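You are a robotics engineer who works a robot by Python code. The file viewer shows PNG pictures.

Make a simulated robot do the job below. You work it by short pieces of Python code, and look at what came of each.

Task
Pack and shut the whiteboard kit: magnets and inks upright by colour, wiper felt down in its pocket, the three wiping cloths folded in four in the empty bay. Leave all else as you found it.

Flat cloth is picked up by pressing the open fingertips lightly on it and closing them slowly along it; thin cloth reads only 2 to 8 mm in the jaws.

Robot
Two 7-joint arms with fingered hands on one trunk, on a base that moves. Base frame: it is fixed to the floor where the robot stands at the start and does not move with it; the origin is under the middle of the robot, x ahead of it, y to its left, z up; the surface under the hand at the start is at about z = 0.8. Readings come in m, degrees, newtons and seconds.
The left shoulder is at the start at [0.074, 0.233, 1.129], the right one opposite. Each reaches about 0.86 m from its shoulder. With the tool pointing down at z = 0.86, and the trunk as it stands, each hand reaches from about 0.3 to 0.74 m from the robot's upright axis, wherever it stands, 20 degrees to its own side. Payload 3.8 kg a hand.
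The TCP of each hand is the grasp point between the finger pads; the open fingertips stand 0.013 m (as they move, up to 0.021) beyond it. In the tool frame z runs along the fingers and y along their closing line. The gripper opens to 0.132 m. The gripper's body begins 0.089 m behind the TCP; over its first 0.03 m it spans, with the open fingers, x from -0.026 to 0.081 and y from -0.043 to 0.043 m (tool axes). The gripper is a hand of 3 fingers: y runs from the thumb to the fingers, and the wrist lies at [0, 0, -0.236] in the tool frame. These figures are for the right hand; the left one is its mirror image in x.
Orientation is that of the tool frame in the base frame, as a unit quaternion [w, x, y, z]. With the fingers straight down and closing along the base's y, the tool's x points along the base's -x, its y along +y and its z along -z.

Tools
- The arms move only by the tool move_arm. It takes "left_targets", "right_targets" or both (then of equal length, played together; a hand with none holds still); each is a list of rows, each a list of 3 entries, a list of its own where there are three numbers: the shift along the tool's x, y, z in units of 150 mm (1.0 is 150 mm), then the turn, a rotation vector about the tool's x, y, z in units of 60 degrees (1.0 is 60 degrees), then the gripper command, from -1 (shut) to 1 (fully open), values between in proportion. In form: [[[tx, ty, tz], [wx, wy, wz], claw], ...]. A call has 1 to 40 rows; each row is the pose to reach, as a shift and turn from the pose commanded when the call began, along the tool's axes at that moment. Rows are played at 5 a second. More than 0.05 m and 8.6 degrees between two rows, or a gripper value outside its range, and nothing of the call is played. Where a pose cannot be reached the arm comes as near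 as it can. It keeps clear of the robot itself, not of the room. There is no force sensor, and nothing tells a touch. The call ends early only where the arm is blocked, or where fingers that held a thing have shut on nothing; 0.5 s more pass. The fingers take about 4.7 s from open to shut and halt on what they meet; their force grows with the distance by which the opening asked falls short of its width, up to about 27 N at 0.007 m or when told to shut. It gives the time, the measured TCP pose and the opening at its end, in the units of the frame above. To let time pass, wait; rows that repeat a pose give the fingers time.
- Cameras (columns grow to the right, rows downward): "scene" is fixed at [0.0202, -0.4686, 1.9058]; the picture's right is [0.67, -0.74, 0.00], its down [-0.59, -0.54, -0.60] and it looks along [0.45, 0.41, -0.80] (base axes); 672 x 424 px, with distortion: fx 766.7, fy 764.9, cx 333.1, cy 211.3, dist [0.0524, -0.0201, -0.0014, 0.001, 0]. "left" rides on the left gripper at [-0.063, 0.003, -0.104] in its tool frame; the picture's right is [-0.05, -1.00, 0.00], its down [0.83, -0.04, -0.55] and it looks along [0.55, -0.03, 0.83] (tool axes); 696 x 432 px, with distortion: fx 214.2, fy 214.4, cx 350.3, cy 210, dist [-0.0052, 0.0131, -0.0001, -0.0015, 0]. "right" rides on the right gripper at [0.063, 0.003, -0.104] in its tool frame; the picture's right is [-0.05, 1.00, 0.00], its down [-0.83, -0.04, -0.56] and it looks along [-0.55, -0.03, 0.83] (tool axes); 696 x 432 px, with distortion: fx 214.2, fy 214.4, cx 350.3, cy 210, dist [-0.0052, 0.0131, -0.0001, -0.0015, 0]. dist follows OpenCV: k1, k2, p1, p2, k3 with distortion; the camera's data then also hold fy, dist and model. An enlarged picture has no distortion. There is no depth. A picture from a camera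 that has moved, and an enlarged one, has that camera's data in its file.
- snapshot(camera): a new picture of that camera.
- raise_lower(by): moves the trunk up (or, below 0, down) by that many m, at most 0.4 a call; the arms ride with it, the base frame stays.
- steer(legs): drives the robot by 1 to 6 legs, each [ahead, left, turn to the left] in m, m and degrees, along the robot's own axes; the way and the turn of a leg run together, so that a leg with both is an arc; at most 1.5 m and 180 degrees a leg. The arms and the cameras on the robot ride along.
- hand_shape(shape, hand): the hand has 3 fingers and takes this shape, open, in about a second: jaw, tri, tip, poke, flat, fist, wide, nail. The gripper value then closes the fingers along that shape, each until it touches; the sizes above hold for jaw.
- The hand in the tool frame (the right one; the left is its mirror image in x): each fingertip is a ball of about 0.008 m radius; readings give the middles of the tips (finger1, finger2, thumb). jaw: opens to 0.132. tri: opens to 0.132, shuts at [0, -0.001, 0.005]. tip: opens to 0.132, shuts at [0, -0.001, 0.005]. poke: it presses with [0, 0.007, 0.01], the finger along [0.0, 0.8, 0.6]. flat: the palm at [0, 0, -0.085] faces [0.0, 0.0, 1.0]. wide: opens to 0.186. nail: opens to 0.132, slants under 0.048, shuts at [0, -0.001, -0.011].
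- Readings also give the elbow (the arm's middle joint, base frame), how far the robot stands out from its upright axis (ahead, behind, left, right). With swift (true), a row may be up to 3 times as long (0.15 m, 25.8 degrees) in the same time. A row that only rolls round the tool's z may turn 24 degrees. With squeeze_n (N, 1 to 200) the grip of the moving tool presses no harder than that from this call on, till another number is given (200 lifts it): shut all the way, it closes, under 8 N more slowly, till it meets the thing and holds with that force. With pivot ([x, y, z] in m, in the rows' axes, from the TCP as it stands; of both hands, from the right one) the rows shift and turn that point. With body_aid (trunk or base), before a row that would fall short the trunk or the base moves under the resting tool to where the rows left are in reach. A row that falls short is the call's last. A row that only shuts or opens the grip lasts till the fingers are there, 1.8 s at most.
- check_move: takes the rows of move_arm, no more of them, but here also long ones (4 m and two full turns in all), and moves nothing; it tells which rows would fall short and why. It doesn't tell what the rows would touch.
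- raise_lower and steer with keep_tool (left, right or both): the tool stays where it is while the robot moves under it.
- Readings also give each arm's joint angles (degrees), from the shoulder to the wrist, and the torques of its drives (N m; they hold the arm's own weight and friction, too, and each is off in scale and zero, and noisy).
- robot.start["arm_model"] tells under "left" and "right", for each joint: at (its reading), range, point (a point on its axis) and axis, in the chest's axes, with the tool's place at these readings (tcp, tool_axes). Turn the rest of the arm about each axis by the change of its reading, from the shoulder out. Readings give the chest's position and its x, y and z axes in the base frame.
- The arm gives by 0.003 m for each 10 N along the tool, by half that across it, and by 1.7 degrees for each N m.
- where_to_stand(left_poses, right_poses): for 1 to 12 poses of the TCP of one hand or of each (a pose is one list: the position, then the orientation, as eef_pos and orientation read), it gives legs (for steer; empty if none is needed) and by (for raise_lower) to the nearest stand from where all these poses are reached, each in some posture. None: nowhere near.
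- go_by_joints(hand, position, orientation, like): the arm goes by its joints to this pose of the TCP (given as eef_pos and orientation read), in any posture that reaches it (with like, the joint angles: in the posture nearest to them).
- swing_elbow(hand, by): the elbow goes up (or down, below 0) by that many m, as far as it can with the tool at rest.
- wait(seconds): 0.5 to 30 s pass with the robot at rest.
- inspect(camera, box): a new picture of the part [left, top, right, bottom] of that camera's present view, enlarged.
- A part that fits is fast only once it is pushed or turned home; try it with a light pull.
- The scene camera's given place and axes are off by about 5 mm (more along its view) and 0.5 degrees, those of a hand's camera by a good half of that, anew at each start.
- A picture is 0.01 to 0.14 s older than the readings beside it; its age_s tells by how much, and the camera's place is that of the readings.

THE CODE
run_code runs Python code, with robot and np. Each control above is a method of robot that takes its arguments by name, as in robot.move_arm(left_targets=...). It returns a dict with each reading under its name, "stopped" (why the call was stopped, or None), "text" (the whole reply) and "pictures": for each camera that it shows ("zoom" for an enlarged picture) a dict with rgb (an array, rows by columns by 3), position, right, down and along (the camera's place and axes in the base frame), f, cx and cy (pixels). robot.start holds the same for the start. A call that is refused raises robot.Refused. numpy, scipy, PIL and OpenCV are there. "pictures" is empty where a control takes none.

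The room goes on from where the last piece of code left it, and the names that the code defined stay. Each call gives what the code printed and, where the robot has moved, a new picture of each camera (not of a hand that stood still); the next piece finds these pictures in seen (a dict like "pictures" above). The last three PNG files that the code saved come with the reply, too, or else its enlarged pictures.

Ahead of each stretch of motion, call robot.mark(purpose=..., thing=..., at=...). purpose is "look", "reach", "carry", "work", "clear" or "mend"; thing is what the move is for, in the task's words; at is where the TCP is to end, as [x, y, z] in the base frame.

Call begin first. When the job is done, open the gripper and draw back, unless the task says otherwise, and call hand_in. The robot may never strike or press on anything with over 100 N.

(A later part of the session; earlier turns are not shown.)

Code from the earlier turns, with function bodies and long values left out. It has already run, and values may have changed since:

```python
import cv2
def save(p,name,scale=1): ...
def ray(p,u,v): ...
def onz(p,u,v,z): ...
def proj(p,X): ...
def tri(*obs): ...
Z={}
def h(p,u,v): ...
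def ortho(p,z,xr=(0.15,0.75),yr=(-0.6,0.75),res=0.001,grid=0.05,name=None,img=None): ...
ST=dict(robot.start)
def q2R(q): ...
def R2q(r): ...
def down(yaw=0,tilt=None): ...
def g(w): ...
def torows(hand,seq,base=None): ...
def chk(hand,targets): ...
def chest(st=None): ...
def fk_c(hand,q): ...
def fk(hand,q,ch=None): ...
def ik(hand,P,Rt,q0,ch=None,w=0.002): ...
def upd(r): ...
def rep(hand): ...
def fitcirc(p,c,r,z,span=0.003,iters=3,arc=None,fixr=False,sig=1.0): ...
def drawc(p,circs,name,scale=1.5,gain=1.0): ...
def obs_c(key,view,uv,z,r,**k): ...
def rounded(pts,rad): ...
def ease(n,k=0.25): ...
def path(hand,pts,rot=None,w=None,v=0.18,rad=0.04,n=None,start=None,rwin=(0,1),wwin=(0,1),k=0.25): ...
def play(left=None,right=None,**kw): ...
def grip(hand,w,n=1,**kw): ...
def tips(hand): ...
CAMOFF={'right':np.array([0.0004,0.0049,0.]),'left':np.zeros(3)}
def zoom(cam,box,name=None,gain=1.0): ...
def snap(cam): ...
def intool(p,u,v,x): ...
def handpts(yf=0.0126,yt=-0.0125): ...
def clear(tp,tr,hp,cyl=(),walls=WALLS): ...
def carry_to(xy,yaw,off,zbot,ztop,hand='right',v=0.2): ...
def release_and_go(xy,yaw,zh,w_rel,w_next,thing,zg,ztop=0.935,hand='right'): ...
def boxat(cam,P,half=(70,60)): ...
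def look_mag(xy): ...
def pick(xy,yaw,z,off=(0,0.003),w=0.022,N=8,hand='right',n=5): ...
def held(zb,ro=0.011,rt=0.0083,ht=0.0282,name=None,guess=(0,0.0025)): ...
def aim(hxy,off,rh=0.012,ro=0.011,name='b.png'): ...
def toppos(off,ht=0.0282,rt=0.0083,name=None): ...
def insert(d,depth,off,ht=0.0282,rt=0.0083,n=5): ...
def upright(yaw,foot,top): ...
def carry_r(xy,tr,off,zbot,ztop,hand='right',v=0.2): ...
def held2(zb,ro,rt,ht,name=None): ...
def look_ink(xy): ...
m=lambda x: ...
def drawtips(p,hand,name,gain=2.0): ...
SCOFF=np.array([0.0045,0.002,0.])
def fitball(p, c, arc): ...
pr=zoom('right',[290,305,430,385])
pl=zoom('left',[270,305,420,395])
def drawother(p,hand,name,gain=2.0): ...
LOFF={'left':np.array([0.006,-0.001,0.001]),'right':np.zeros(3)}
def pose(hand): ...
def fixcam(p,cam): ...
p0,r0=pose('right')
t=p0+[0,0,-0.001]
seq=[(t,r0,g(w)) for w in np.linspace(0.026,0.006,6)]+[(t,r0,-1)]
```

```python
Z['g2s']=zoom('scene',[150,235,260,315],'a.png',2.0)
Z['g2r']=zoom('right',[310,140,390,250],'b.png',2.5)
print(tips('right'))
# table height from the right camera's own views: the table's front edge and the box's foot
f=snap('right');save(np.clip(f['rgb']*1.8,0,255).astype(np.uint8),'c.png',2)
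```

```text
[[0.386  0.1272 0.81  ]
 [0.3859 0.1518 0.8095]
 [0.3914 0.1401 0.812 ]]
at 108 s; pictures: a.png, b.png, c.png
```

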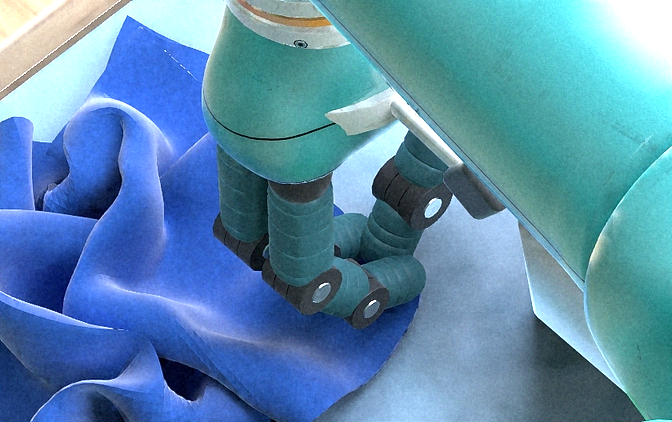

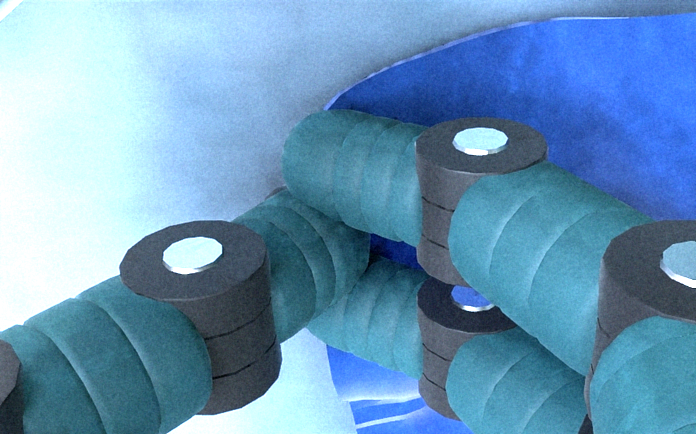

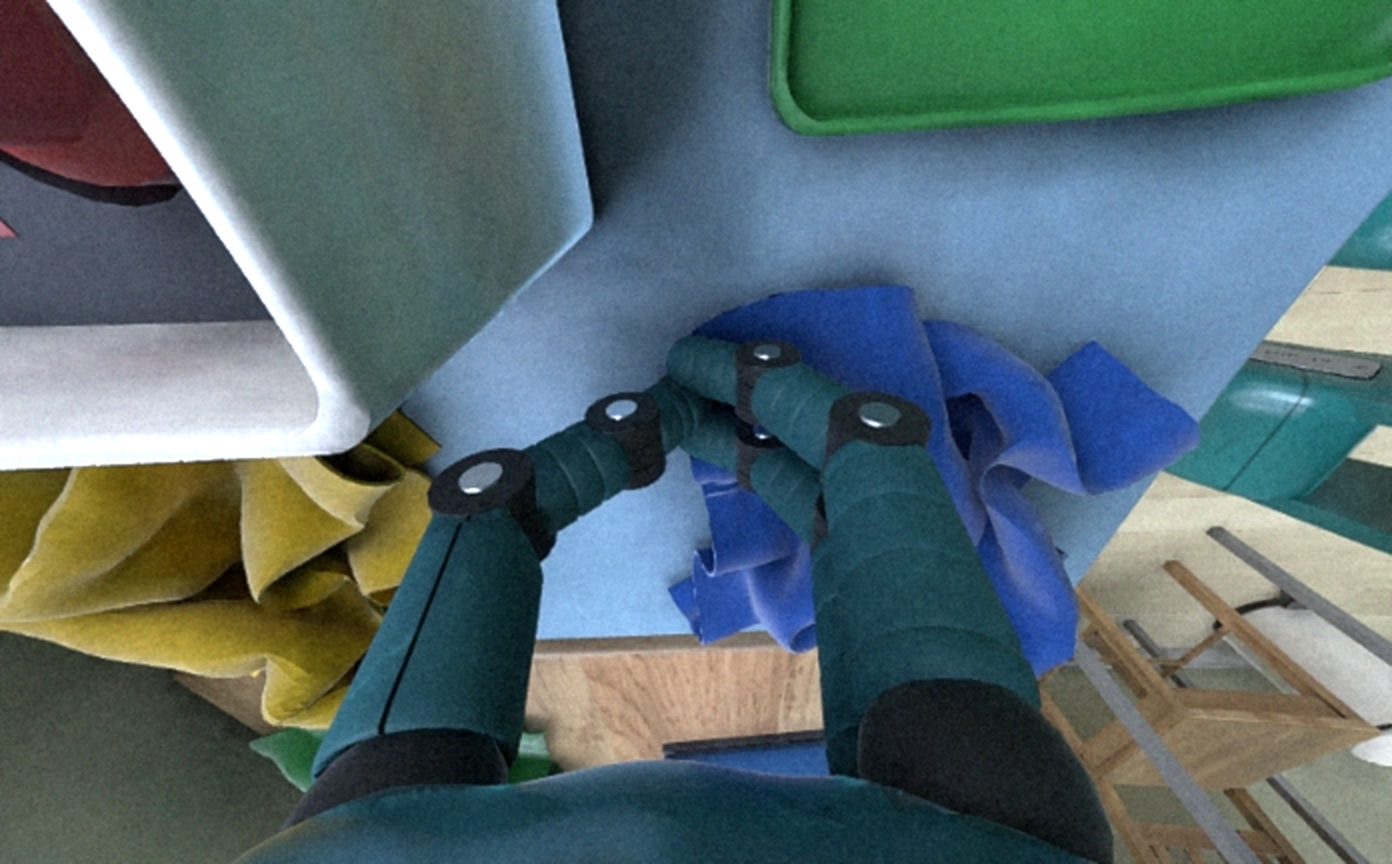

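```python
pa=zoom('right',[260,70,340,150],'a.png',1.8);pb=zoom('right',[505,140,605,220],'b.png',1.8);pc=zoom('right',[370,20,470,80],'c.png',1.8)
print(tri((f,1093/2,342/2),(Z['cb_r'],524,53)))
```

```text
(array([0.2716, 0.1303, 0.8019]), [0.0004, 0.0004])
at 108 s; pictures: a.png, b.png, c.png
```

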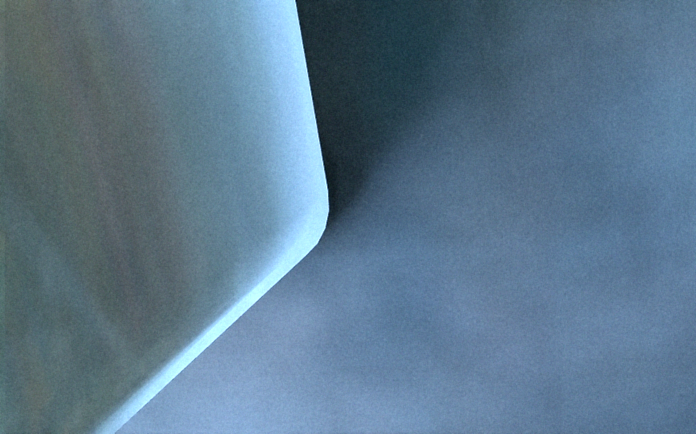

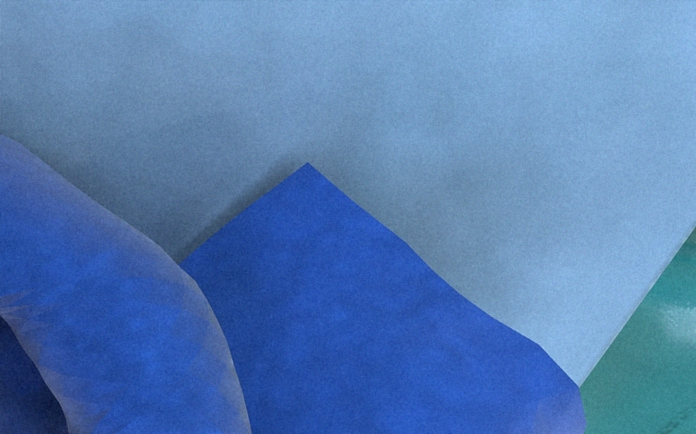

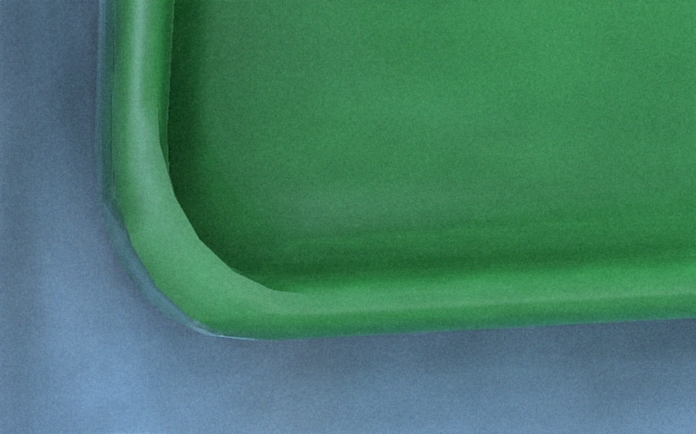

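```python
robot.mark(purpose='mend',thing='blue wiping cloth',at=[0.385,0.14,0.810])
p0,r0=pose('right');up=np.array([0.386,0.140,0.819])
seq=[(p0+[0,0,0.004],r0,g(0.008)),(up,r0,g(0.016)),(up,r0,g(0.024)),(up,r0,g(0.030)),(up,r0,g(0.030))]
seq+=[(np.array([0.386,0.140,z]),r0,g(0.030)) for z in(0.815,0.812,0.810)]
r=play(right=seq)
print(ST['right_fingertips'],ST['right_joint torques'])
Z['g3']=zoom('right',[270,110,430,260],'a.png',1.8)
Z['g3l']=zoom('left',boxat('left',[0.39,0.14,0.815],(50,35)),'b.png',1.8)
```

```text
right t 110.9 pos [0.3865 0.14   0.8139] err_mm [0.5 0.  3.9] rot [-0.  -0.  90.3] w 0.0296
[[0.0124, 0.0235, 0.0047], [-0.0125, 0.0237, 0.0053], [-0.0001, -0.0231, 0.0044]] [11.32, 2.74, 3.6, 0.14, -0.21, -0.49, -0.03]
at 111 s; pictures: scene, right, a.png, b.png
```

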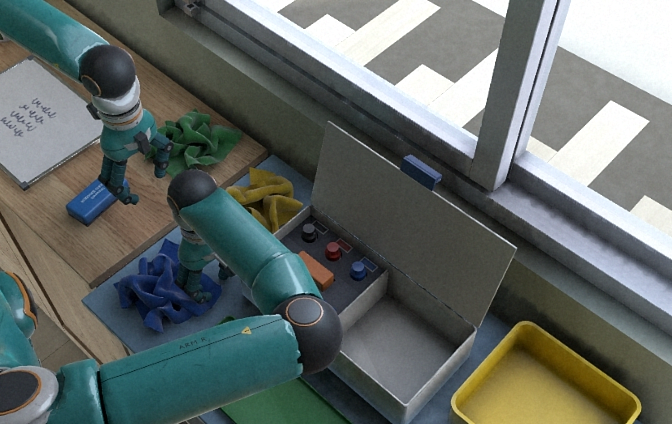

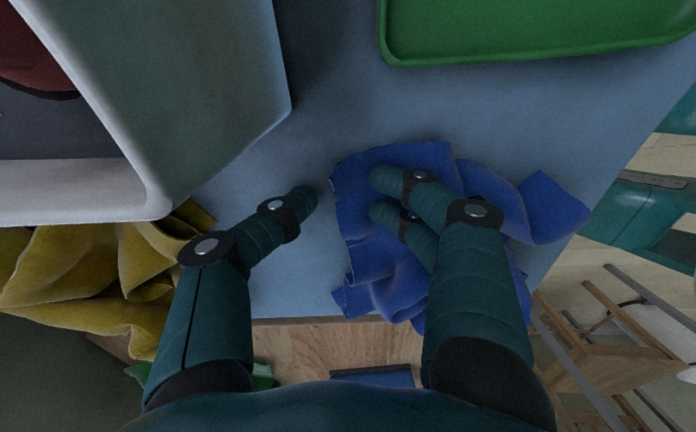

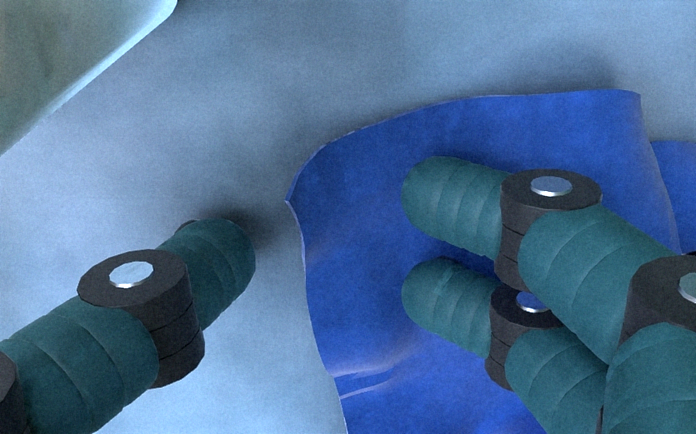

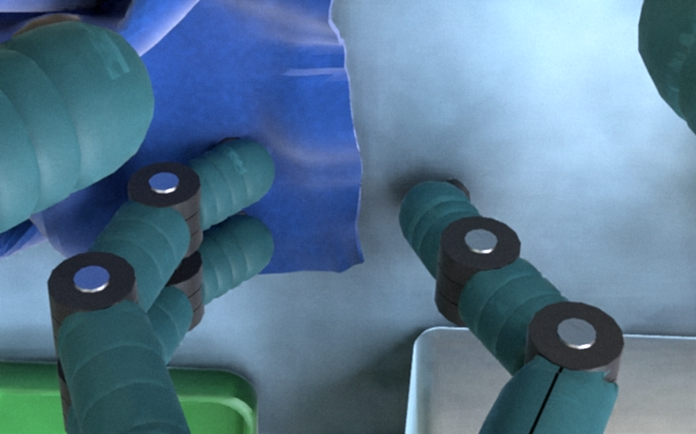

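```python
robot.mark(purpose='work',thing='blue wiping cloth',at=[0.386,0.14,0.812])
p0,r0=pose('right');t=p0
seq=[(t,r0,g(w)) for w in np.linspace(0.027,0.009,7)]
r=play(right=seq)
print(ST['right_fingertips'],ST['right_joint torques'])
Z['g4']=zoom('right',[290,120,410,240],'a.png',1.8)
Z['g4l']=zoom('left',boxat('left',[0.39,0.14,0.815],(50,35)),'b.png',1.8)
```

```text
right t 113.5 pos [0.3866 0.14   0.8121] err_mm [ 0.1  0.  -1.8] rot [-0.  -0.  90.3] w 0.0073
[[0.0122, 0.0063, 0.0026], [-0.0125, 0.0076, 0.0035], [0.0002, -0.0071, 0.0012]] [13.53, 4.11, 4.54, 0.87, 0.06, -0.11, -0.04]
at 114 s; pictures: scene, right, a.png, b.png
```

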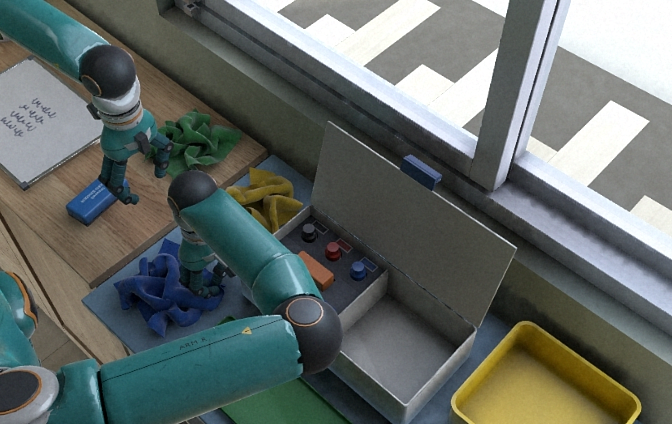

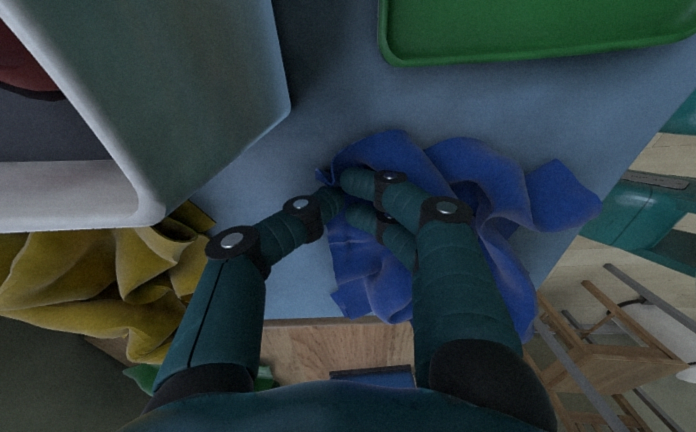

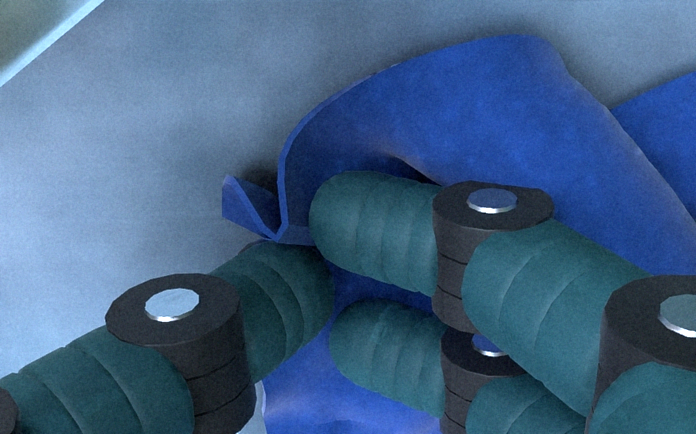

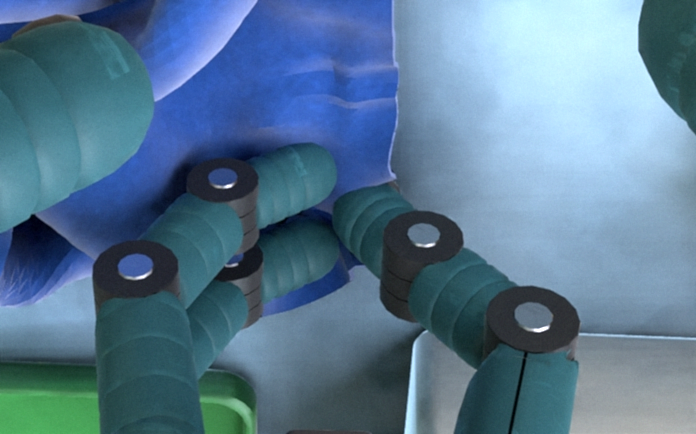

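```python
p0,r0=pose('right')
seq=[(p0+[0,0,-0.001],r0,-1.0),(p0+[0,0,-0.001],r0,-1.0)]
r=play(right=seq,squeeze_n=25)
print(ST['right_fingertips'],ST['right_joint torques'])
Z['g5']=zoom('right',[290,120,410,240],'a.png',1.8)
p0,r0=pose('right')
r=play(right=path('right',[p0+[0,0,0.03]],n=5))
print(ST['right_fingertips'],ST['right_joint torques'])
Z['g6']=zoom('right',[290,120,410,240],'b.png',1.8)
Z['g6l']=zoom('left',boxat('left',[0.39,0.14,0.825],(50,35)),'c.png',1.8)
```

```text
right t 114.6 pos [0.3865 0.1404 0.8108] err_mm [-0.1  0.4 -0.3] rot [-0.  -0.  90.3] w 0.0016
[[0.011, -0.0002, 0.0006], [-0.0119, 0.0024, 0.0023], [-0.0001, -0.0002, -0.0009]] [13.8, 3.8, 4.7, 0.61, -0.07, -0.01, -0.06]
right t 116.0 pos [0.3866 0.1406 0.8396] err_mm [ 0.1  0.2 -1.2] rot [ 0.1 -0.  90.3] w 0.0
[[0.0121, 0.0001, 0.0021], [-0.0113, 0.0002, 0.0017], [-0.0002, 0.0009, -0.0004]] [15.69, 4.55, 6.17, 0.66, 0.12, 0.05, -0.07]
at 116 s; pictures: scene, right, a.png, b.png, c.png
```

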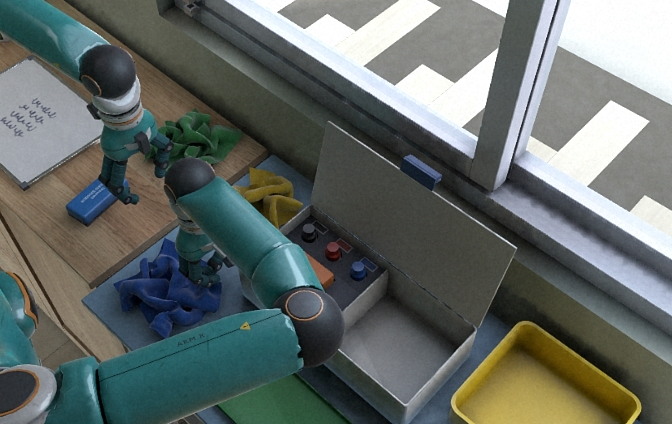

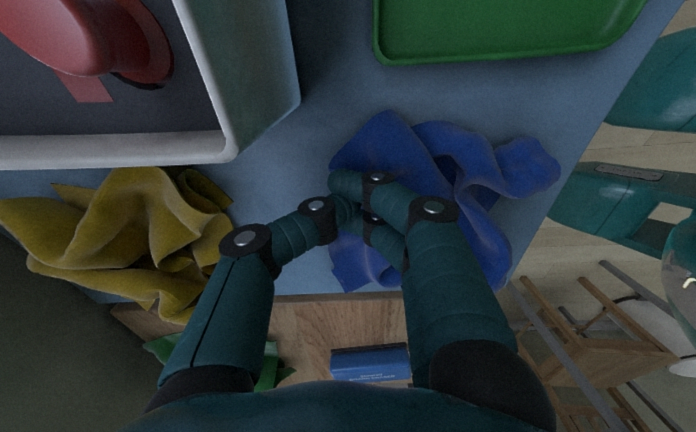

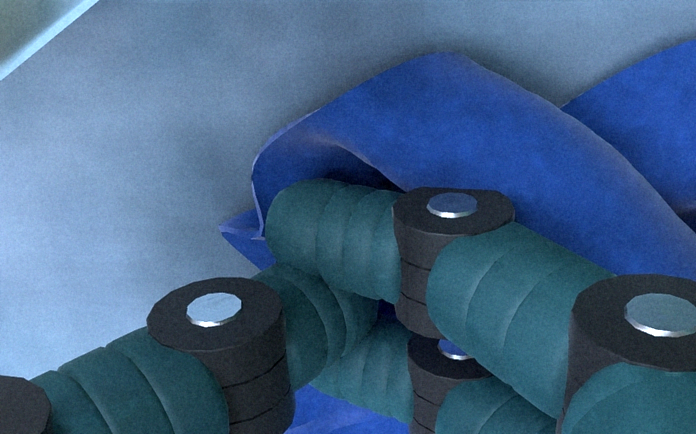

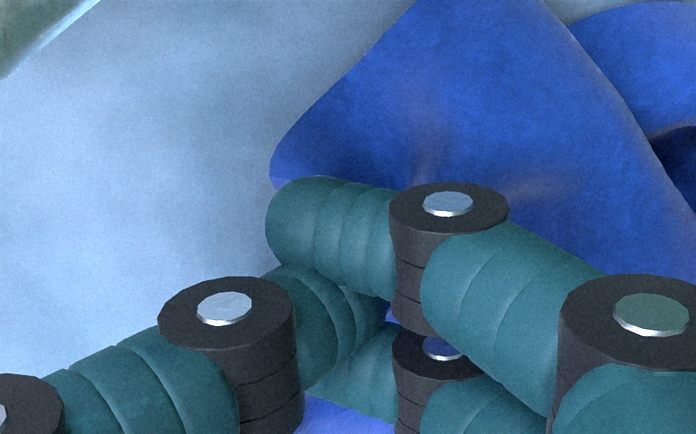

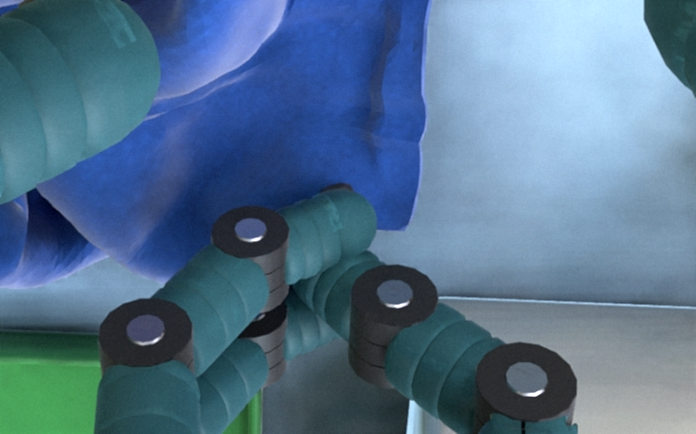

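```python
robot.mark(purpose='mend',thing='blue wiping cloth',at=[0.375,0.145,0.812])
p0,r0=pose('right')
r=play(right=path('right',[[0.380,0.143,0.850]],w=0.044,n=9))
Z['g7']=zoom('right',[260,90,480,270],'a.png',1.8)
Z['g7l']=zoom('left',boxat('left',[0.36,0.17,0.815],(80,60)),'b.png',1.8)
Z['g7s']=zoom('scene',[110,230,250,340],'c.png',2.0)
```

```text
right t 118.9 pos [0.3802 0.1428 0.8499] err_mm [ 0.2 -0.2 -0.1] rot [ 0.1 -0.  90.2] w 0.0441
at 119 s; pictures: scene, right, a.png, b.png, c.png
```

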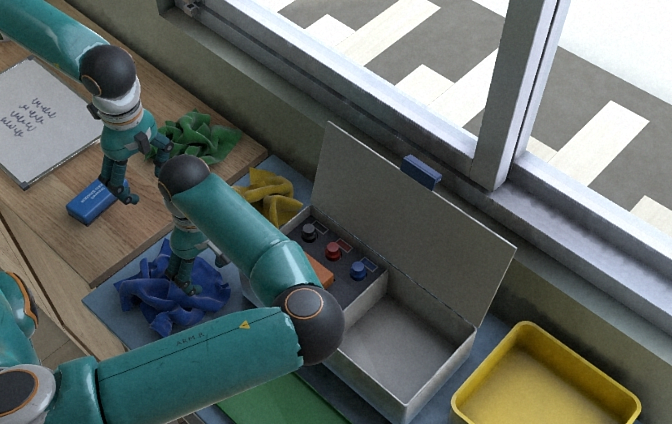

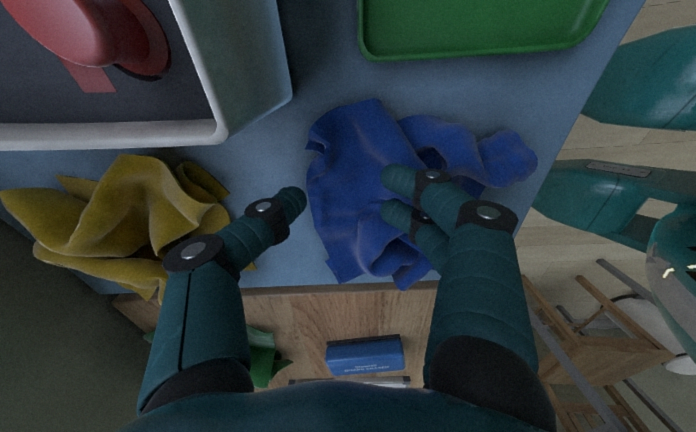

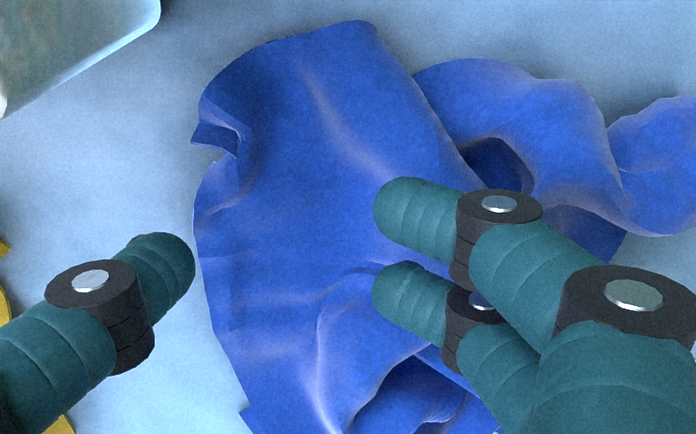

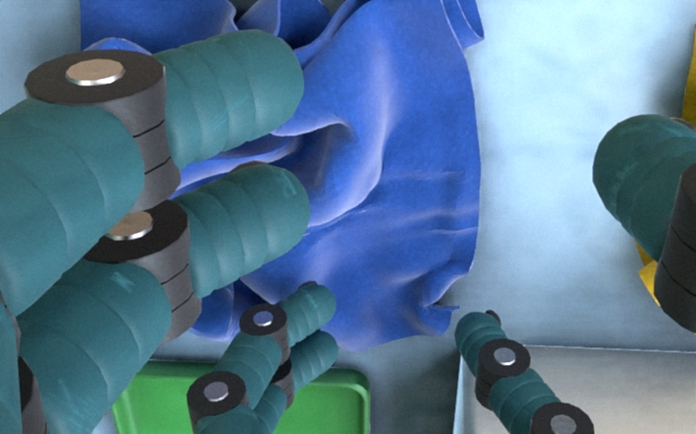

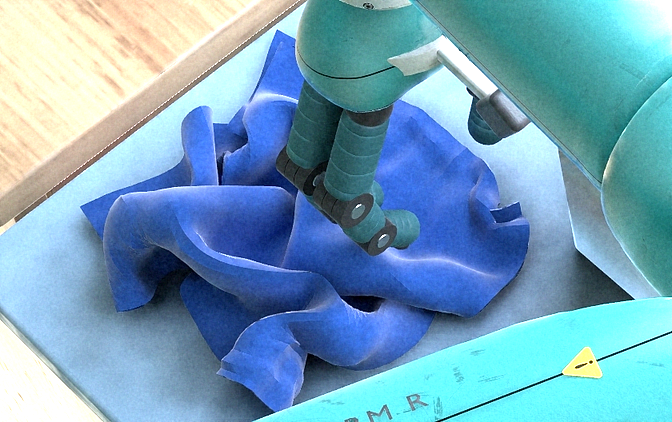

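```python
a,b,c=Z['g7s'],Z['g7l'],Z['g7']
print(tri((a,519,204),(b,459,307),(c,191,142)),tri((a,527,225),(c,200,100)),tri((a,476,316),(c,370,22)))
im=ortho(c,0.804,xr=(0.25,0.45),yr=(0.07,0.30),res=0.0003,grid=0.02,img=np.clip(c['rgb']*1.8,0,255).astype(np.uint8),name='a.png')
im=ortho(a,0.804,xr=(0.22,0.45),yr=(0.07,0.30),res=0.0003,grid=0.02,img=np.clip(a['rgb']*1.8,0,255).astype(np.uint8),name='b.png')
```

```text
(array([0.4063, 0.1218, 0.8095]), [0.0021, 0.0006, 0.0016]) (array([0.4021, 0.1111, 0.8091]), [0.0013, 0.0013]) (array([0.3566, 0.0939, 0.8105]), [0.0013, 0.0013])
at 119 s; pictures: a.png, b.png
```

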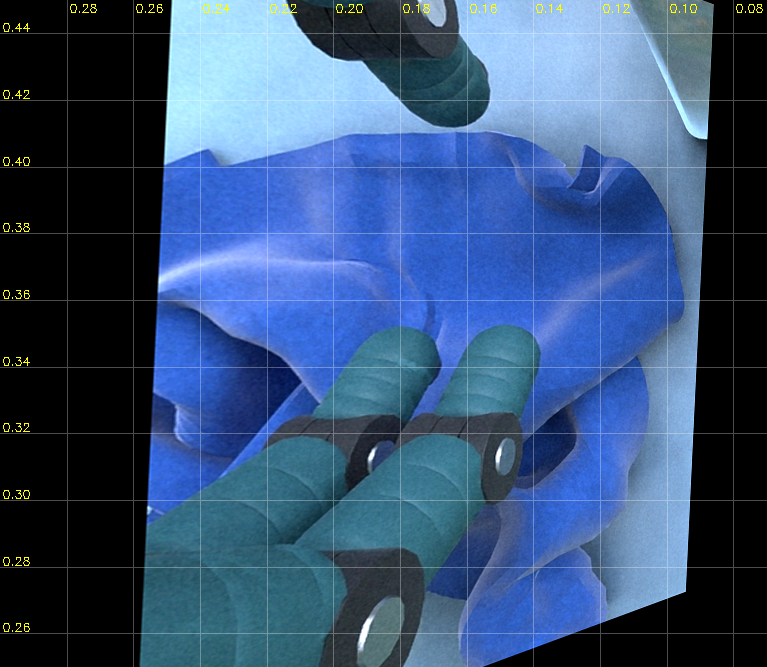

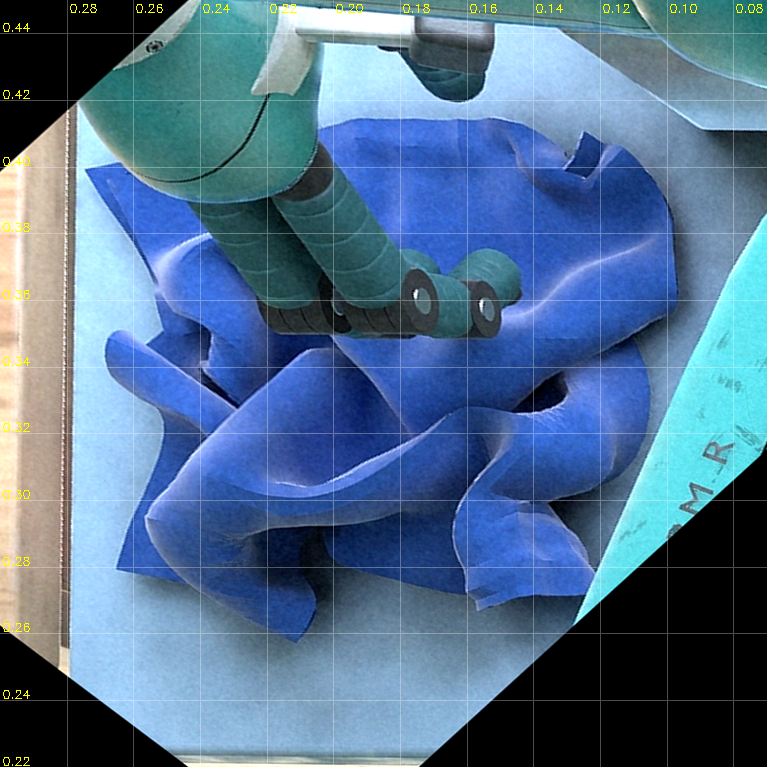

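```python
robot.mark(purpose='work',thing='blue wiping cloth',at=[0.375,0.136,0.812])
t=np.array([0.375,0.136,0.8115])
seq=path('right',[[t[0],t[1],0.825],t],rot=down(90),w=0.038,n=6,rad=0.005)
r=play(right=seq)
print(ST['right_fingertips'],ST['right_joint torques'])
Z['g8']=zoom('right',[270,110,430,260],'a.png',1.8)
p0,r0=pose('right')
r=play(right=[(p0,r0,g(w)) for w in np.linspace(0.034,0.010,7)])
print(ST['right_fingertips'],ST['right_joint torques'])
Z['g9']=zoom('right',[290,120,410,240],'b.png',1.8)
Z['g9l']=zoom('left',boxat('left',[0.375,0.14,0.815],(50,35)),'c.png',1.8)
```

```text
right t 120.5 pos [0.3744 0.1364 0.8145] err_mm [-0.6  0.4  3. ] rot [ 0.3  0.4 89.8] w 0.0388
[[0.0116, 0.0269, 0.0039], [-0.012, 0.0276, 0.0049], [0.0002, -0.028, 0.0034]] [12.95, 3.34, 4.0, -0.08, -0.46, -0.35, -0.12]
right t 123.5 pos [0.3748 0.1362 0.8134] err_mm [ 0.4 -0.2 -1.1] rot [ 0.   0.1 89.8] w 0.0098
[[0.0125, 0.0083, 0.0027], [-0.0121, 0.0091, 0.0033], [0.0002, -0.0083, 0.0007]] [13.47, 4.21, 4.41, 0.56, -0.22, -0.16, -0.05]
at 123 s; pictures: scene, right, a.png, b.png, c.png
```

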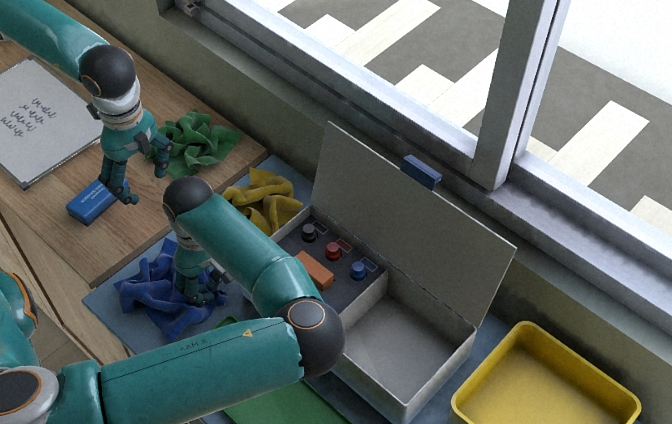

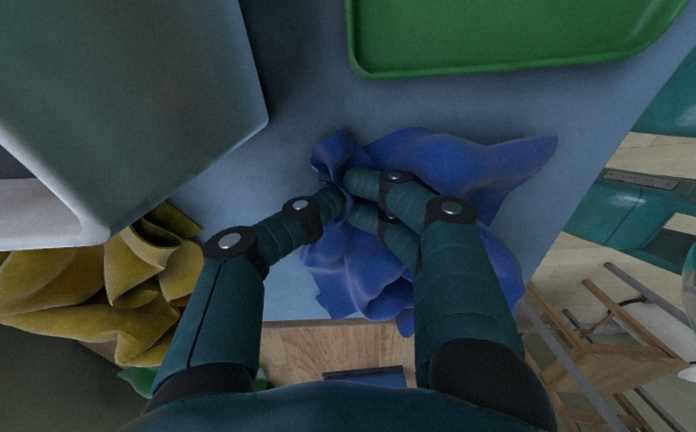

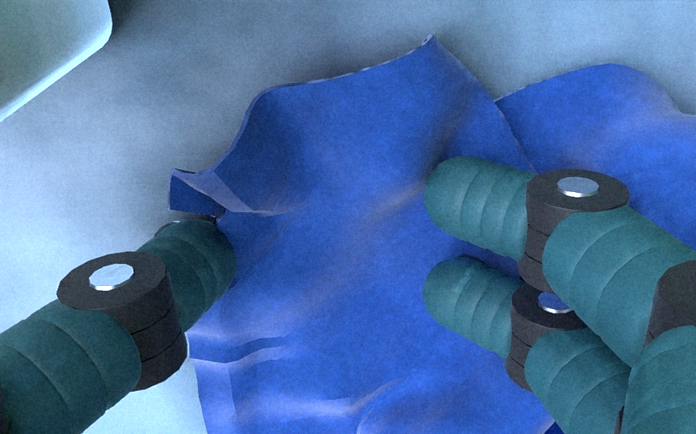

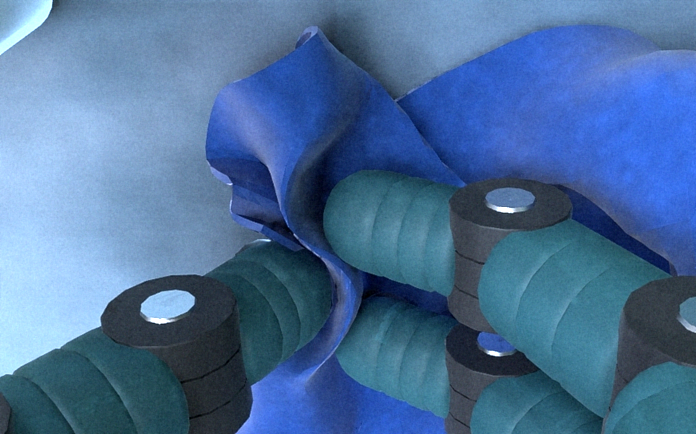

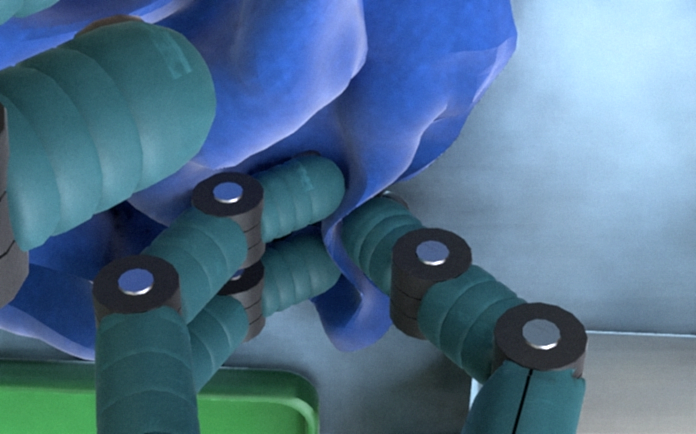

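```python
p0,r0=pose('right')
r=play(right=[(p0,r0,-1.0)],squeeze_n=12)
print(ST['right_fingertips'],ST['right_joint torques'])
Z['g10']=zoom('right',[290,120,410,240],'a.png',1.8)
p0,r0=pose('right')
r=play(right=path('right',[p0+[0,0,0.025],p0+[-0.01,-0.02,0.06]],n=7,rad=0.015))
print(ST['right_fingertips'],ST['right_joint torques'])
Z['g11']=zoom('right',[290,120,410,240],'b.png',1.8)
Z['g11l']=zoom('left',boxat('left',[0.36,0.19,0.825],(100,90)),'c.png',1.8)
```

```text
right t 124.1 pos [0.3748 0.1363 0.8138] err_mm [0.  0.1 0.4] rot [-0.1  0.1 89.8] w 0.0077
[[0.012, 0.008, 0.0028], [-0.0122, 0.0083, 0.0037], [-0.0002, -0.007, 0.0016]] [12.8, 4.02, 4.14, 0.36, -0.28, -0.23, -0.06]
right t 125.8 pos [0.365  0.1158 0.8715] err_mm [ 0.2 -0.5 -2.3] rot [ 0.   0.  89.8] w 0.0042
[[0.0118, 0.0069, 0.0047], [-0.0122, 0.0083, 0.0037], [-0.0005, -0.0071, 0.0017]] [14.7, 4.26, 5.83, 0.41, 0.11, 0.04, -0.03]
at 126 s; pictures: scene, right, a.png, b.png, c.png
```

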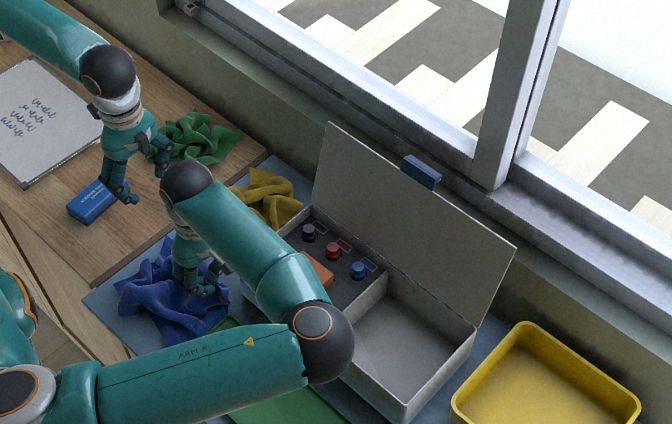

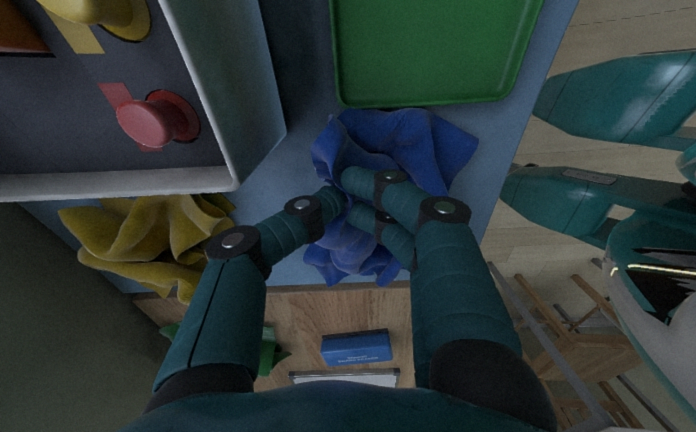

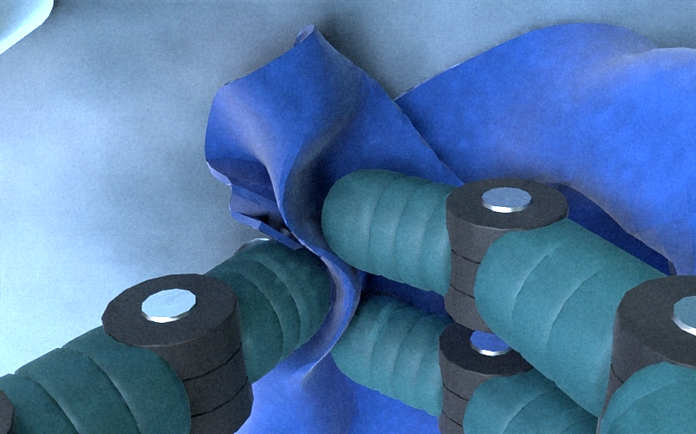

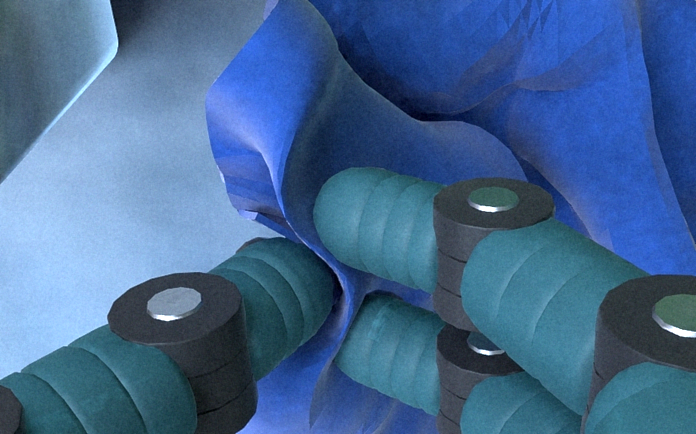

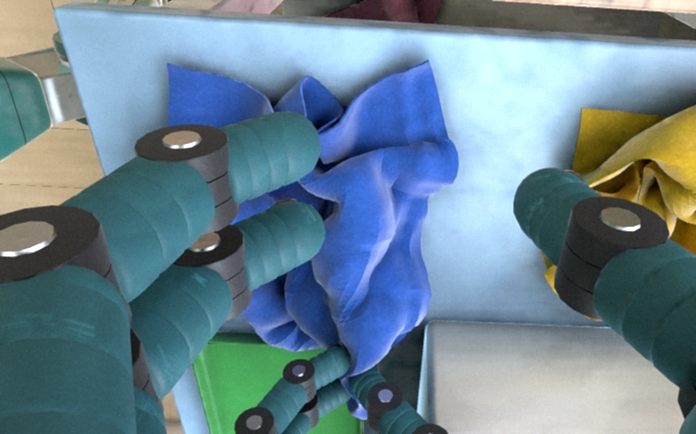

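```python
robot.mark(purpose='reach',thing='blue wiping cloth',at=[0.37,0.255,0.813])
a=path('right',[[0.358,0.075,0.890]],n=8)
b=path('left',[[0.372,0.257,0.885]],rot=down(90),w=0.038,n=8)
r=play(left=b,right=a)
Z['h1l']=zoom('left',[230,90,450,290],'a.png',1.6)
Z['h1s']=zoom('scene',[110,215,260,345],'b.png',2.0)
Z['h1r']=zoom('right',[280,200,440,320],'c.png',1.8)
```

```text
left t 127.8 pos [0.3717 0.2578 0.8841] err_mm [-0.3  0.8 -0.9] rot [-0. -0. 90.] w 0.0387
right t 127.8 pos [0.358  0.0756 0.8896] err_mm [ 0.   0.6 -0.4] rot [ 0.1  0.1 89.7] w 0.0042
at 128 s; pictures: scene, right, left, a.png, b.png, c.png
```

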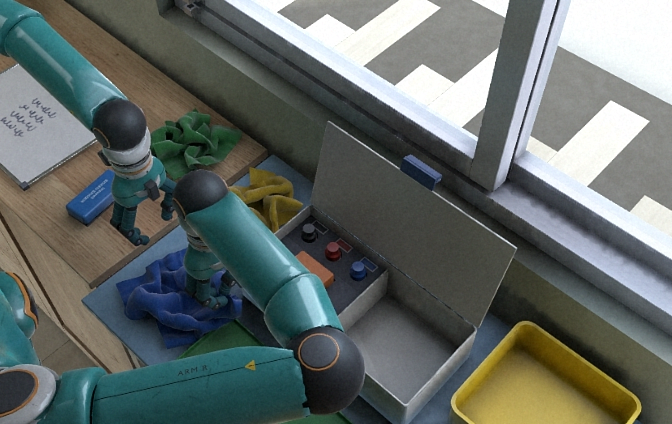

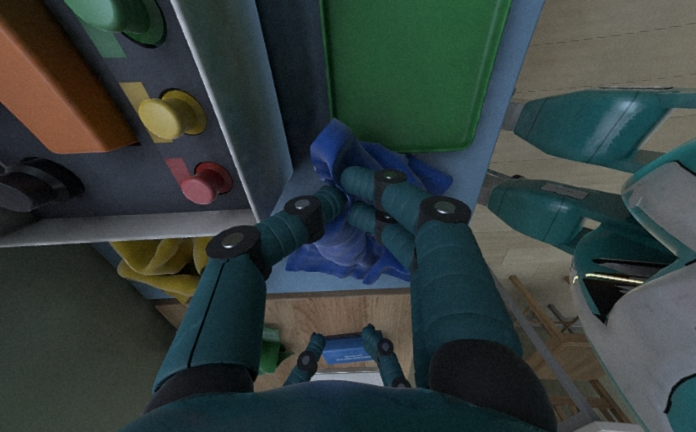

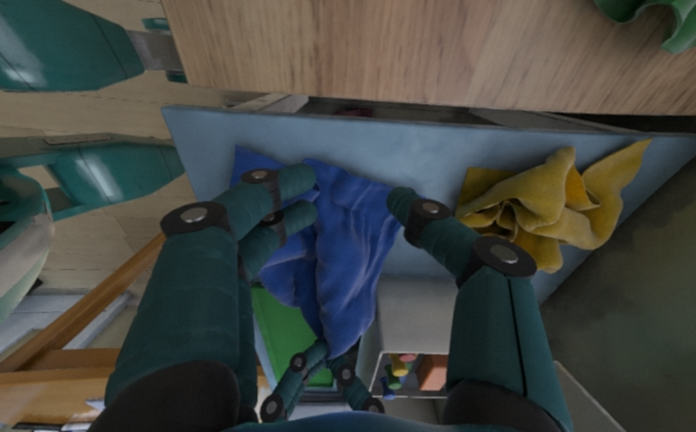

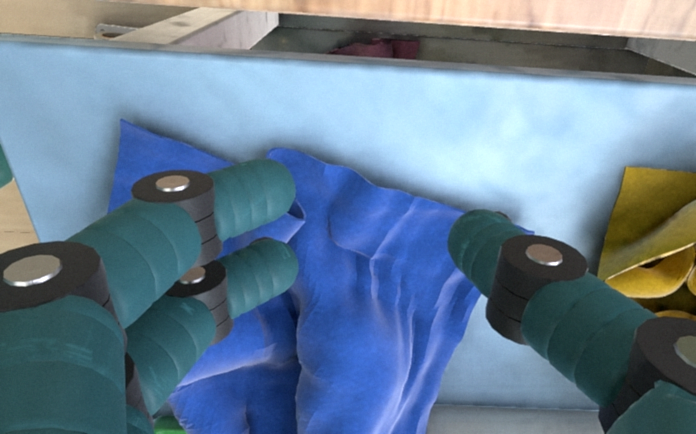

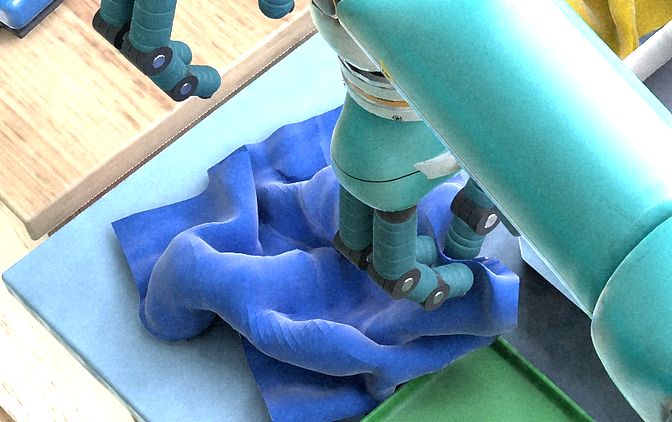

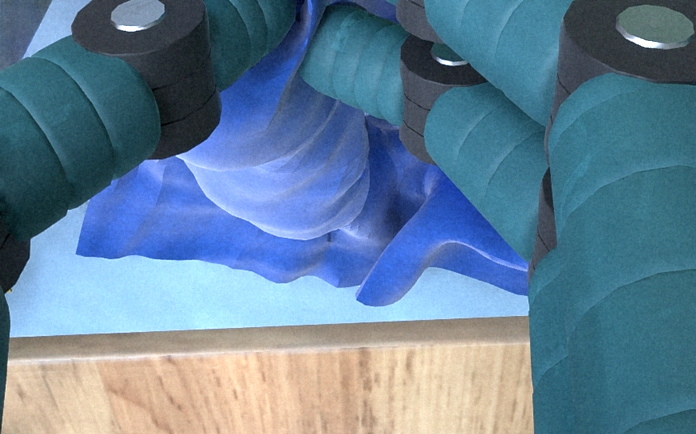

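```python
a,b=Z['h1l'],Z['h1r']
print(tri((a,534,232),(b,77,254)))
print('left edge',[onz(a,*uv,0.803) for uv in[(460,208),(375,185),(272,149)]], 'NL',onz(a,121,118,0.803))
print('far edge',[onz(a,*uv,0.803) for uv in[(480,295),(455,350)]],[onz(b,*uv,0.803) for uv in[(88,205),(135,172)]])
im=ortho(a,0.803,xr=(0.22,0.48),yr=(0.07,0.30),res=0.0004,grid=0.02,img=np.clip(a['rgb']*1.8,0,255).astype(np.uint8),name='a.png')
```

```text
(array([0.445 , 0.2203, 0.8106]), [0.0013, 0.0013])
left edge [array([0.4138, 0.2262, 0.803 ]), array([0.3754, 0.2353, 0.803 ]), array([0.3321, 0.2492, 0.803 ])] NL [0.2731 0.259  0.803 ]
far edge [array([0.4317, 0.1781, 0.803 ]), array([0.425 , 0.1395, 0.803 ])] [array([0.438 , 0.2038, 0.803 ]), array([0.4189, 0.1893, 0.803 ])]
at 128 s; pictures: a.png
```

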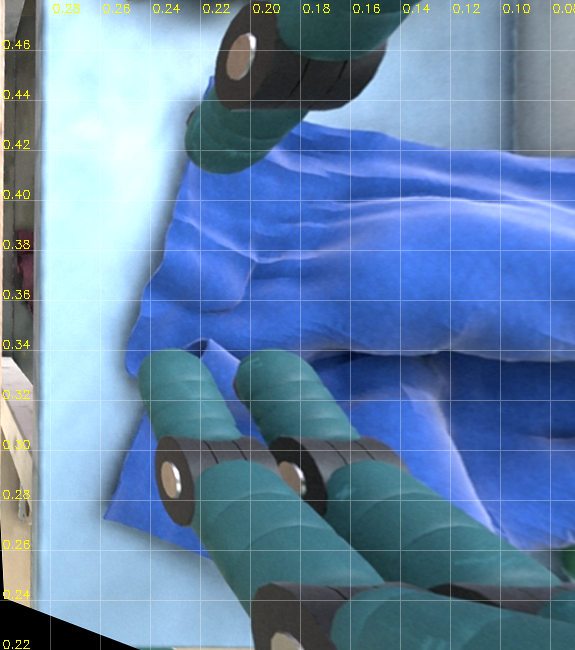

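```python
robot.mark(purpose='work',thing='blue wiping cloth',at=[0.401,0.211,0.813])
t=np.array([0.401,0.211,0.8115])
b=path('left',[[t[0],t[1],0.84],t],rot=down(78),w=0.037,n=8,rad=0.02)
a=path('right',[[0.358,0.082,0.868]],n=6)
r=play(left=b,right=a)
print(ST['left_fingertips'],ST['left_joint torques'])
Z['h2']=zoom('left',[270,110,430,260],'a.png',1.8)
```

```text
left t 130.1 pos [0.4012 0.2105 0.8137] err_mm [ 0.2 -0.5  2.2] rot [ 0.4  0.2 77.9] w 0.0374
right t 130.1 pos [0.3571 0.0816 0.8681] err_mm [-0.9 -0.4  0.1] rot [ 0.1  0.1 89.8] w 0.0042
[[-0.013, 0.0266, 0.0054], [0.0124, 0.0268, 0.0052], [0.0002, -0.0279, 0.0045]] [14.04, 3.86, 4.44, -0.04, -0.31, -0.28, 0.1]
at 130 s; pictures: scene, right, left, a.png
```

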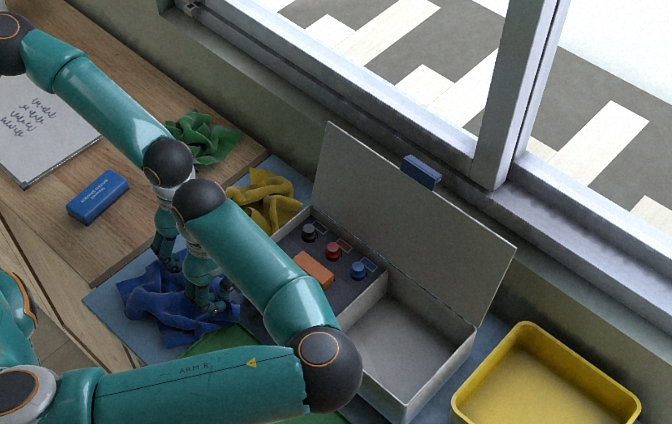

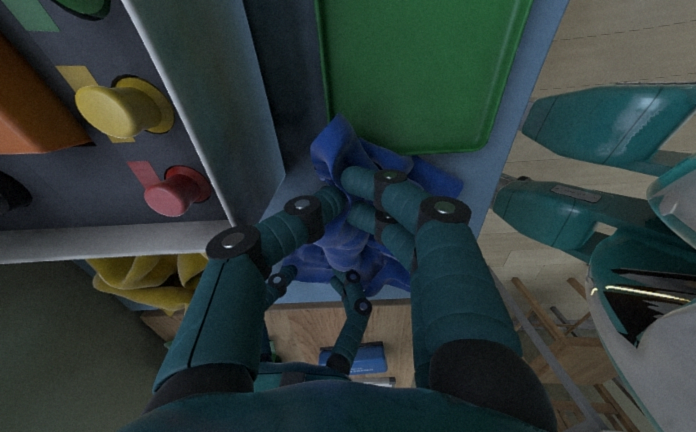

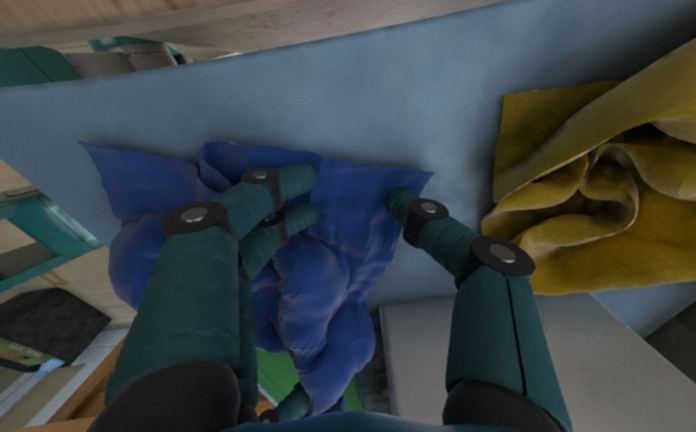

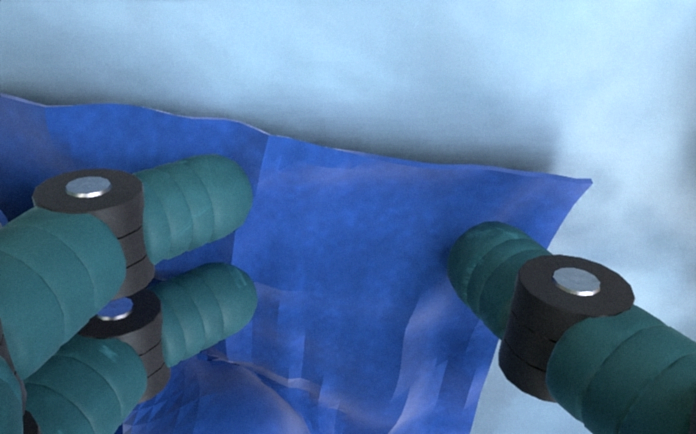

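```python
def pinch(hands,w0,N=12,extra=0.0,n=None):
    hands=[hands] if isinstance(hands,str) else hands
    n=n or int(round((w0-0.010)/0.004));seqs={}
    for hd in hands:
        p0,r0=pose(hd)
        seqs[hd]=[(p0+[0,0,-extra*(i+1)/n],r0,g(w)) for i,w in enumerate(np.linspace(w0-0.004,0.010,n))]+[(p0+[0,0,-extra],r0,-1.0)]
    r=play(**seqs,squeeze_n=N)
    for hd in hands: print(hd,ST[hd+'_fingertips'],ST[hd+'_joint torques'])
    return r
r=pinch('left',0.037)
Z['h3']=zoom('left',[290,120,410,240],'a.png',1.8)
```

```text
left t 133.2 pos [0.401  0.2103 0.8127] err_mm [-0.2 -0.2 -1. ] rot [ 0.2  0.2 78. ] w 0.007
left [[-0.0126, 0.008, 0.0048], [0.0119, 0.0076, 0.0027], [0.0002, -0.0067, 0.001]] [15.04, 4.03, 5.43, -0.6, -0.07, 0.09, 0.08]
at 133 s; pictures: scene, left, a.png
```

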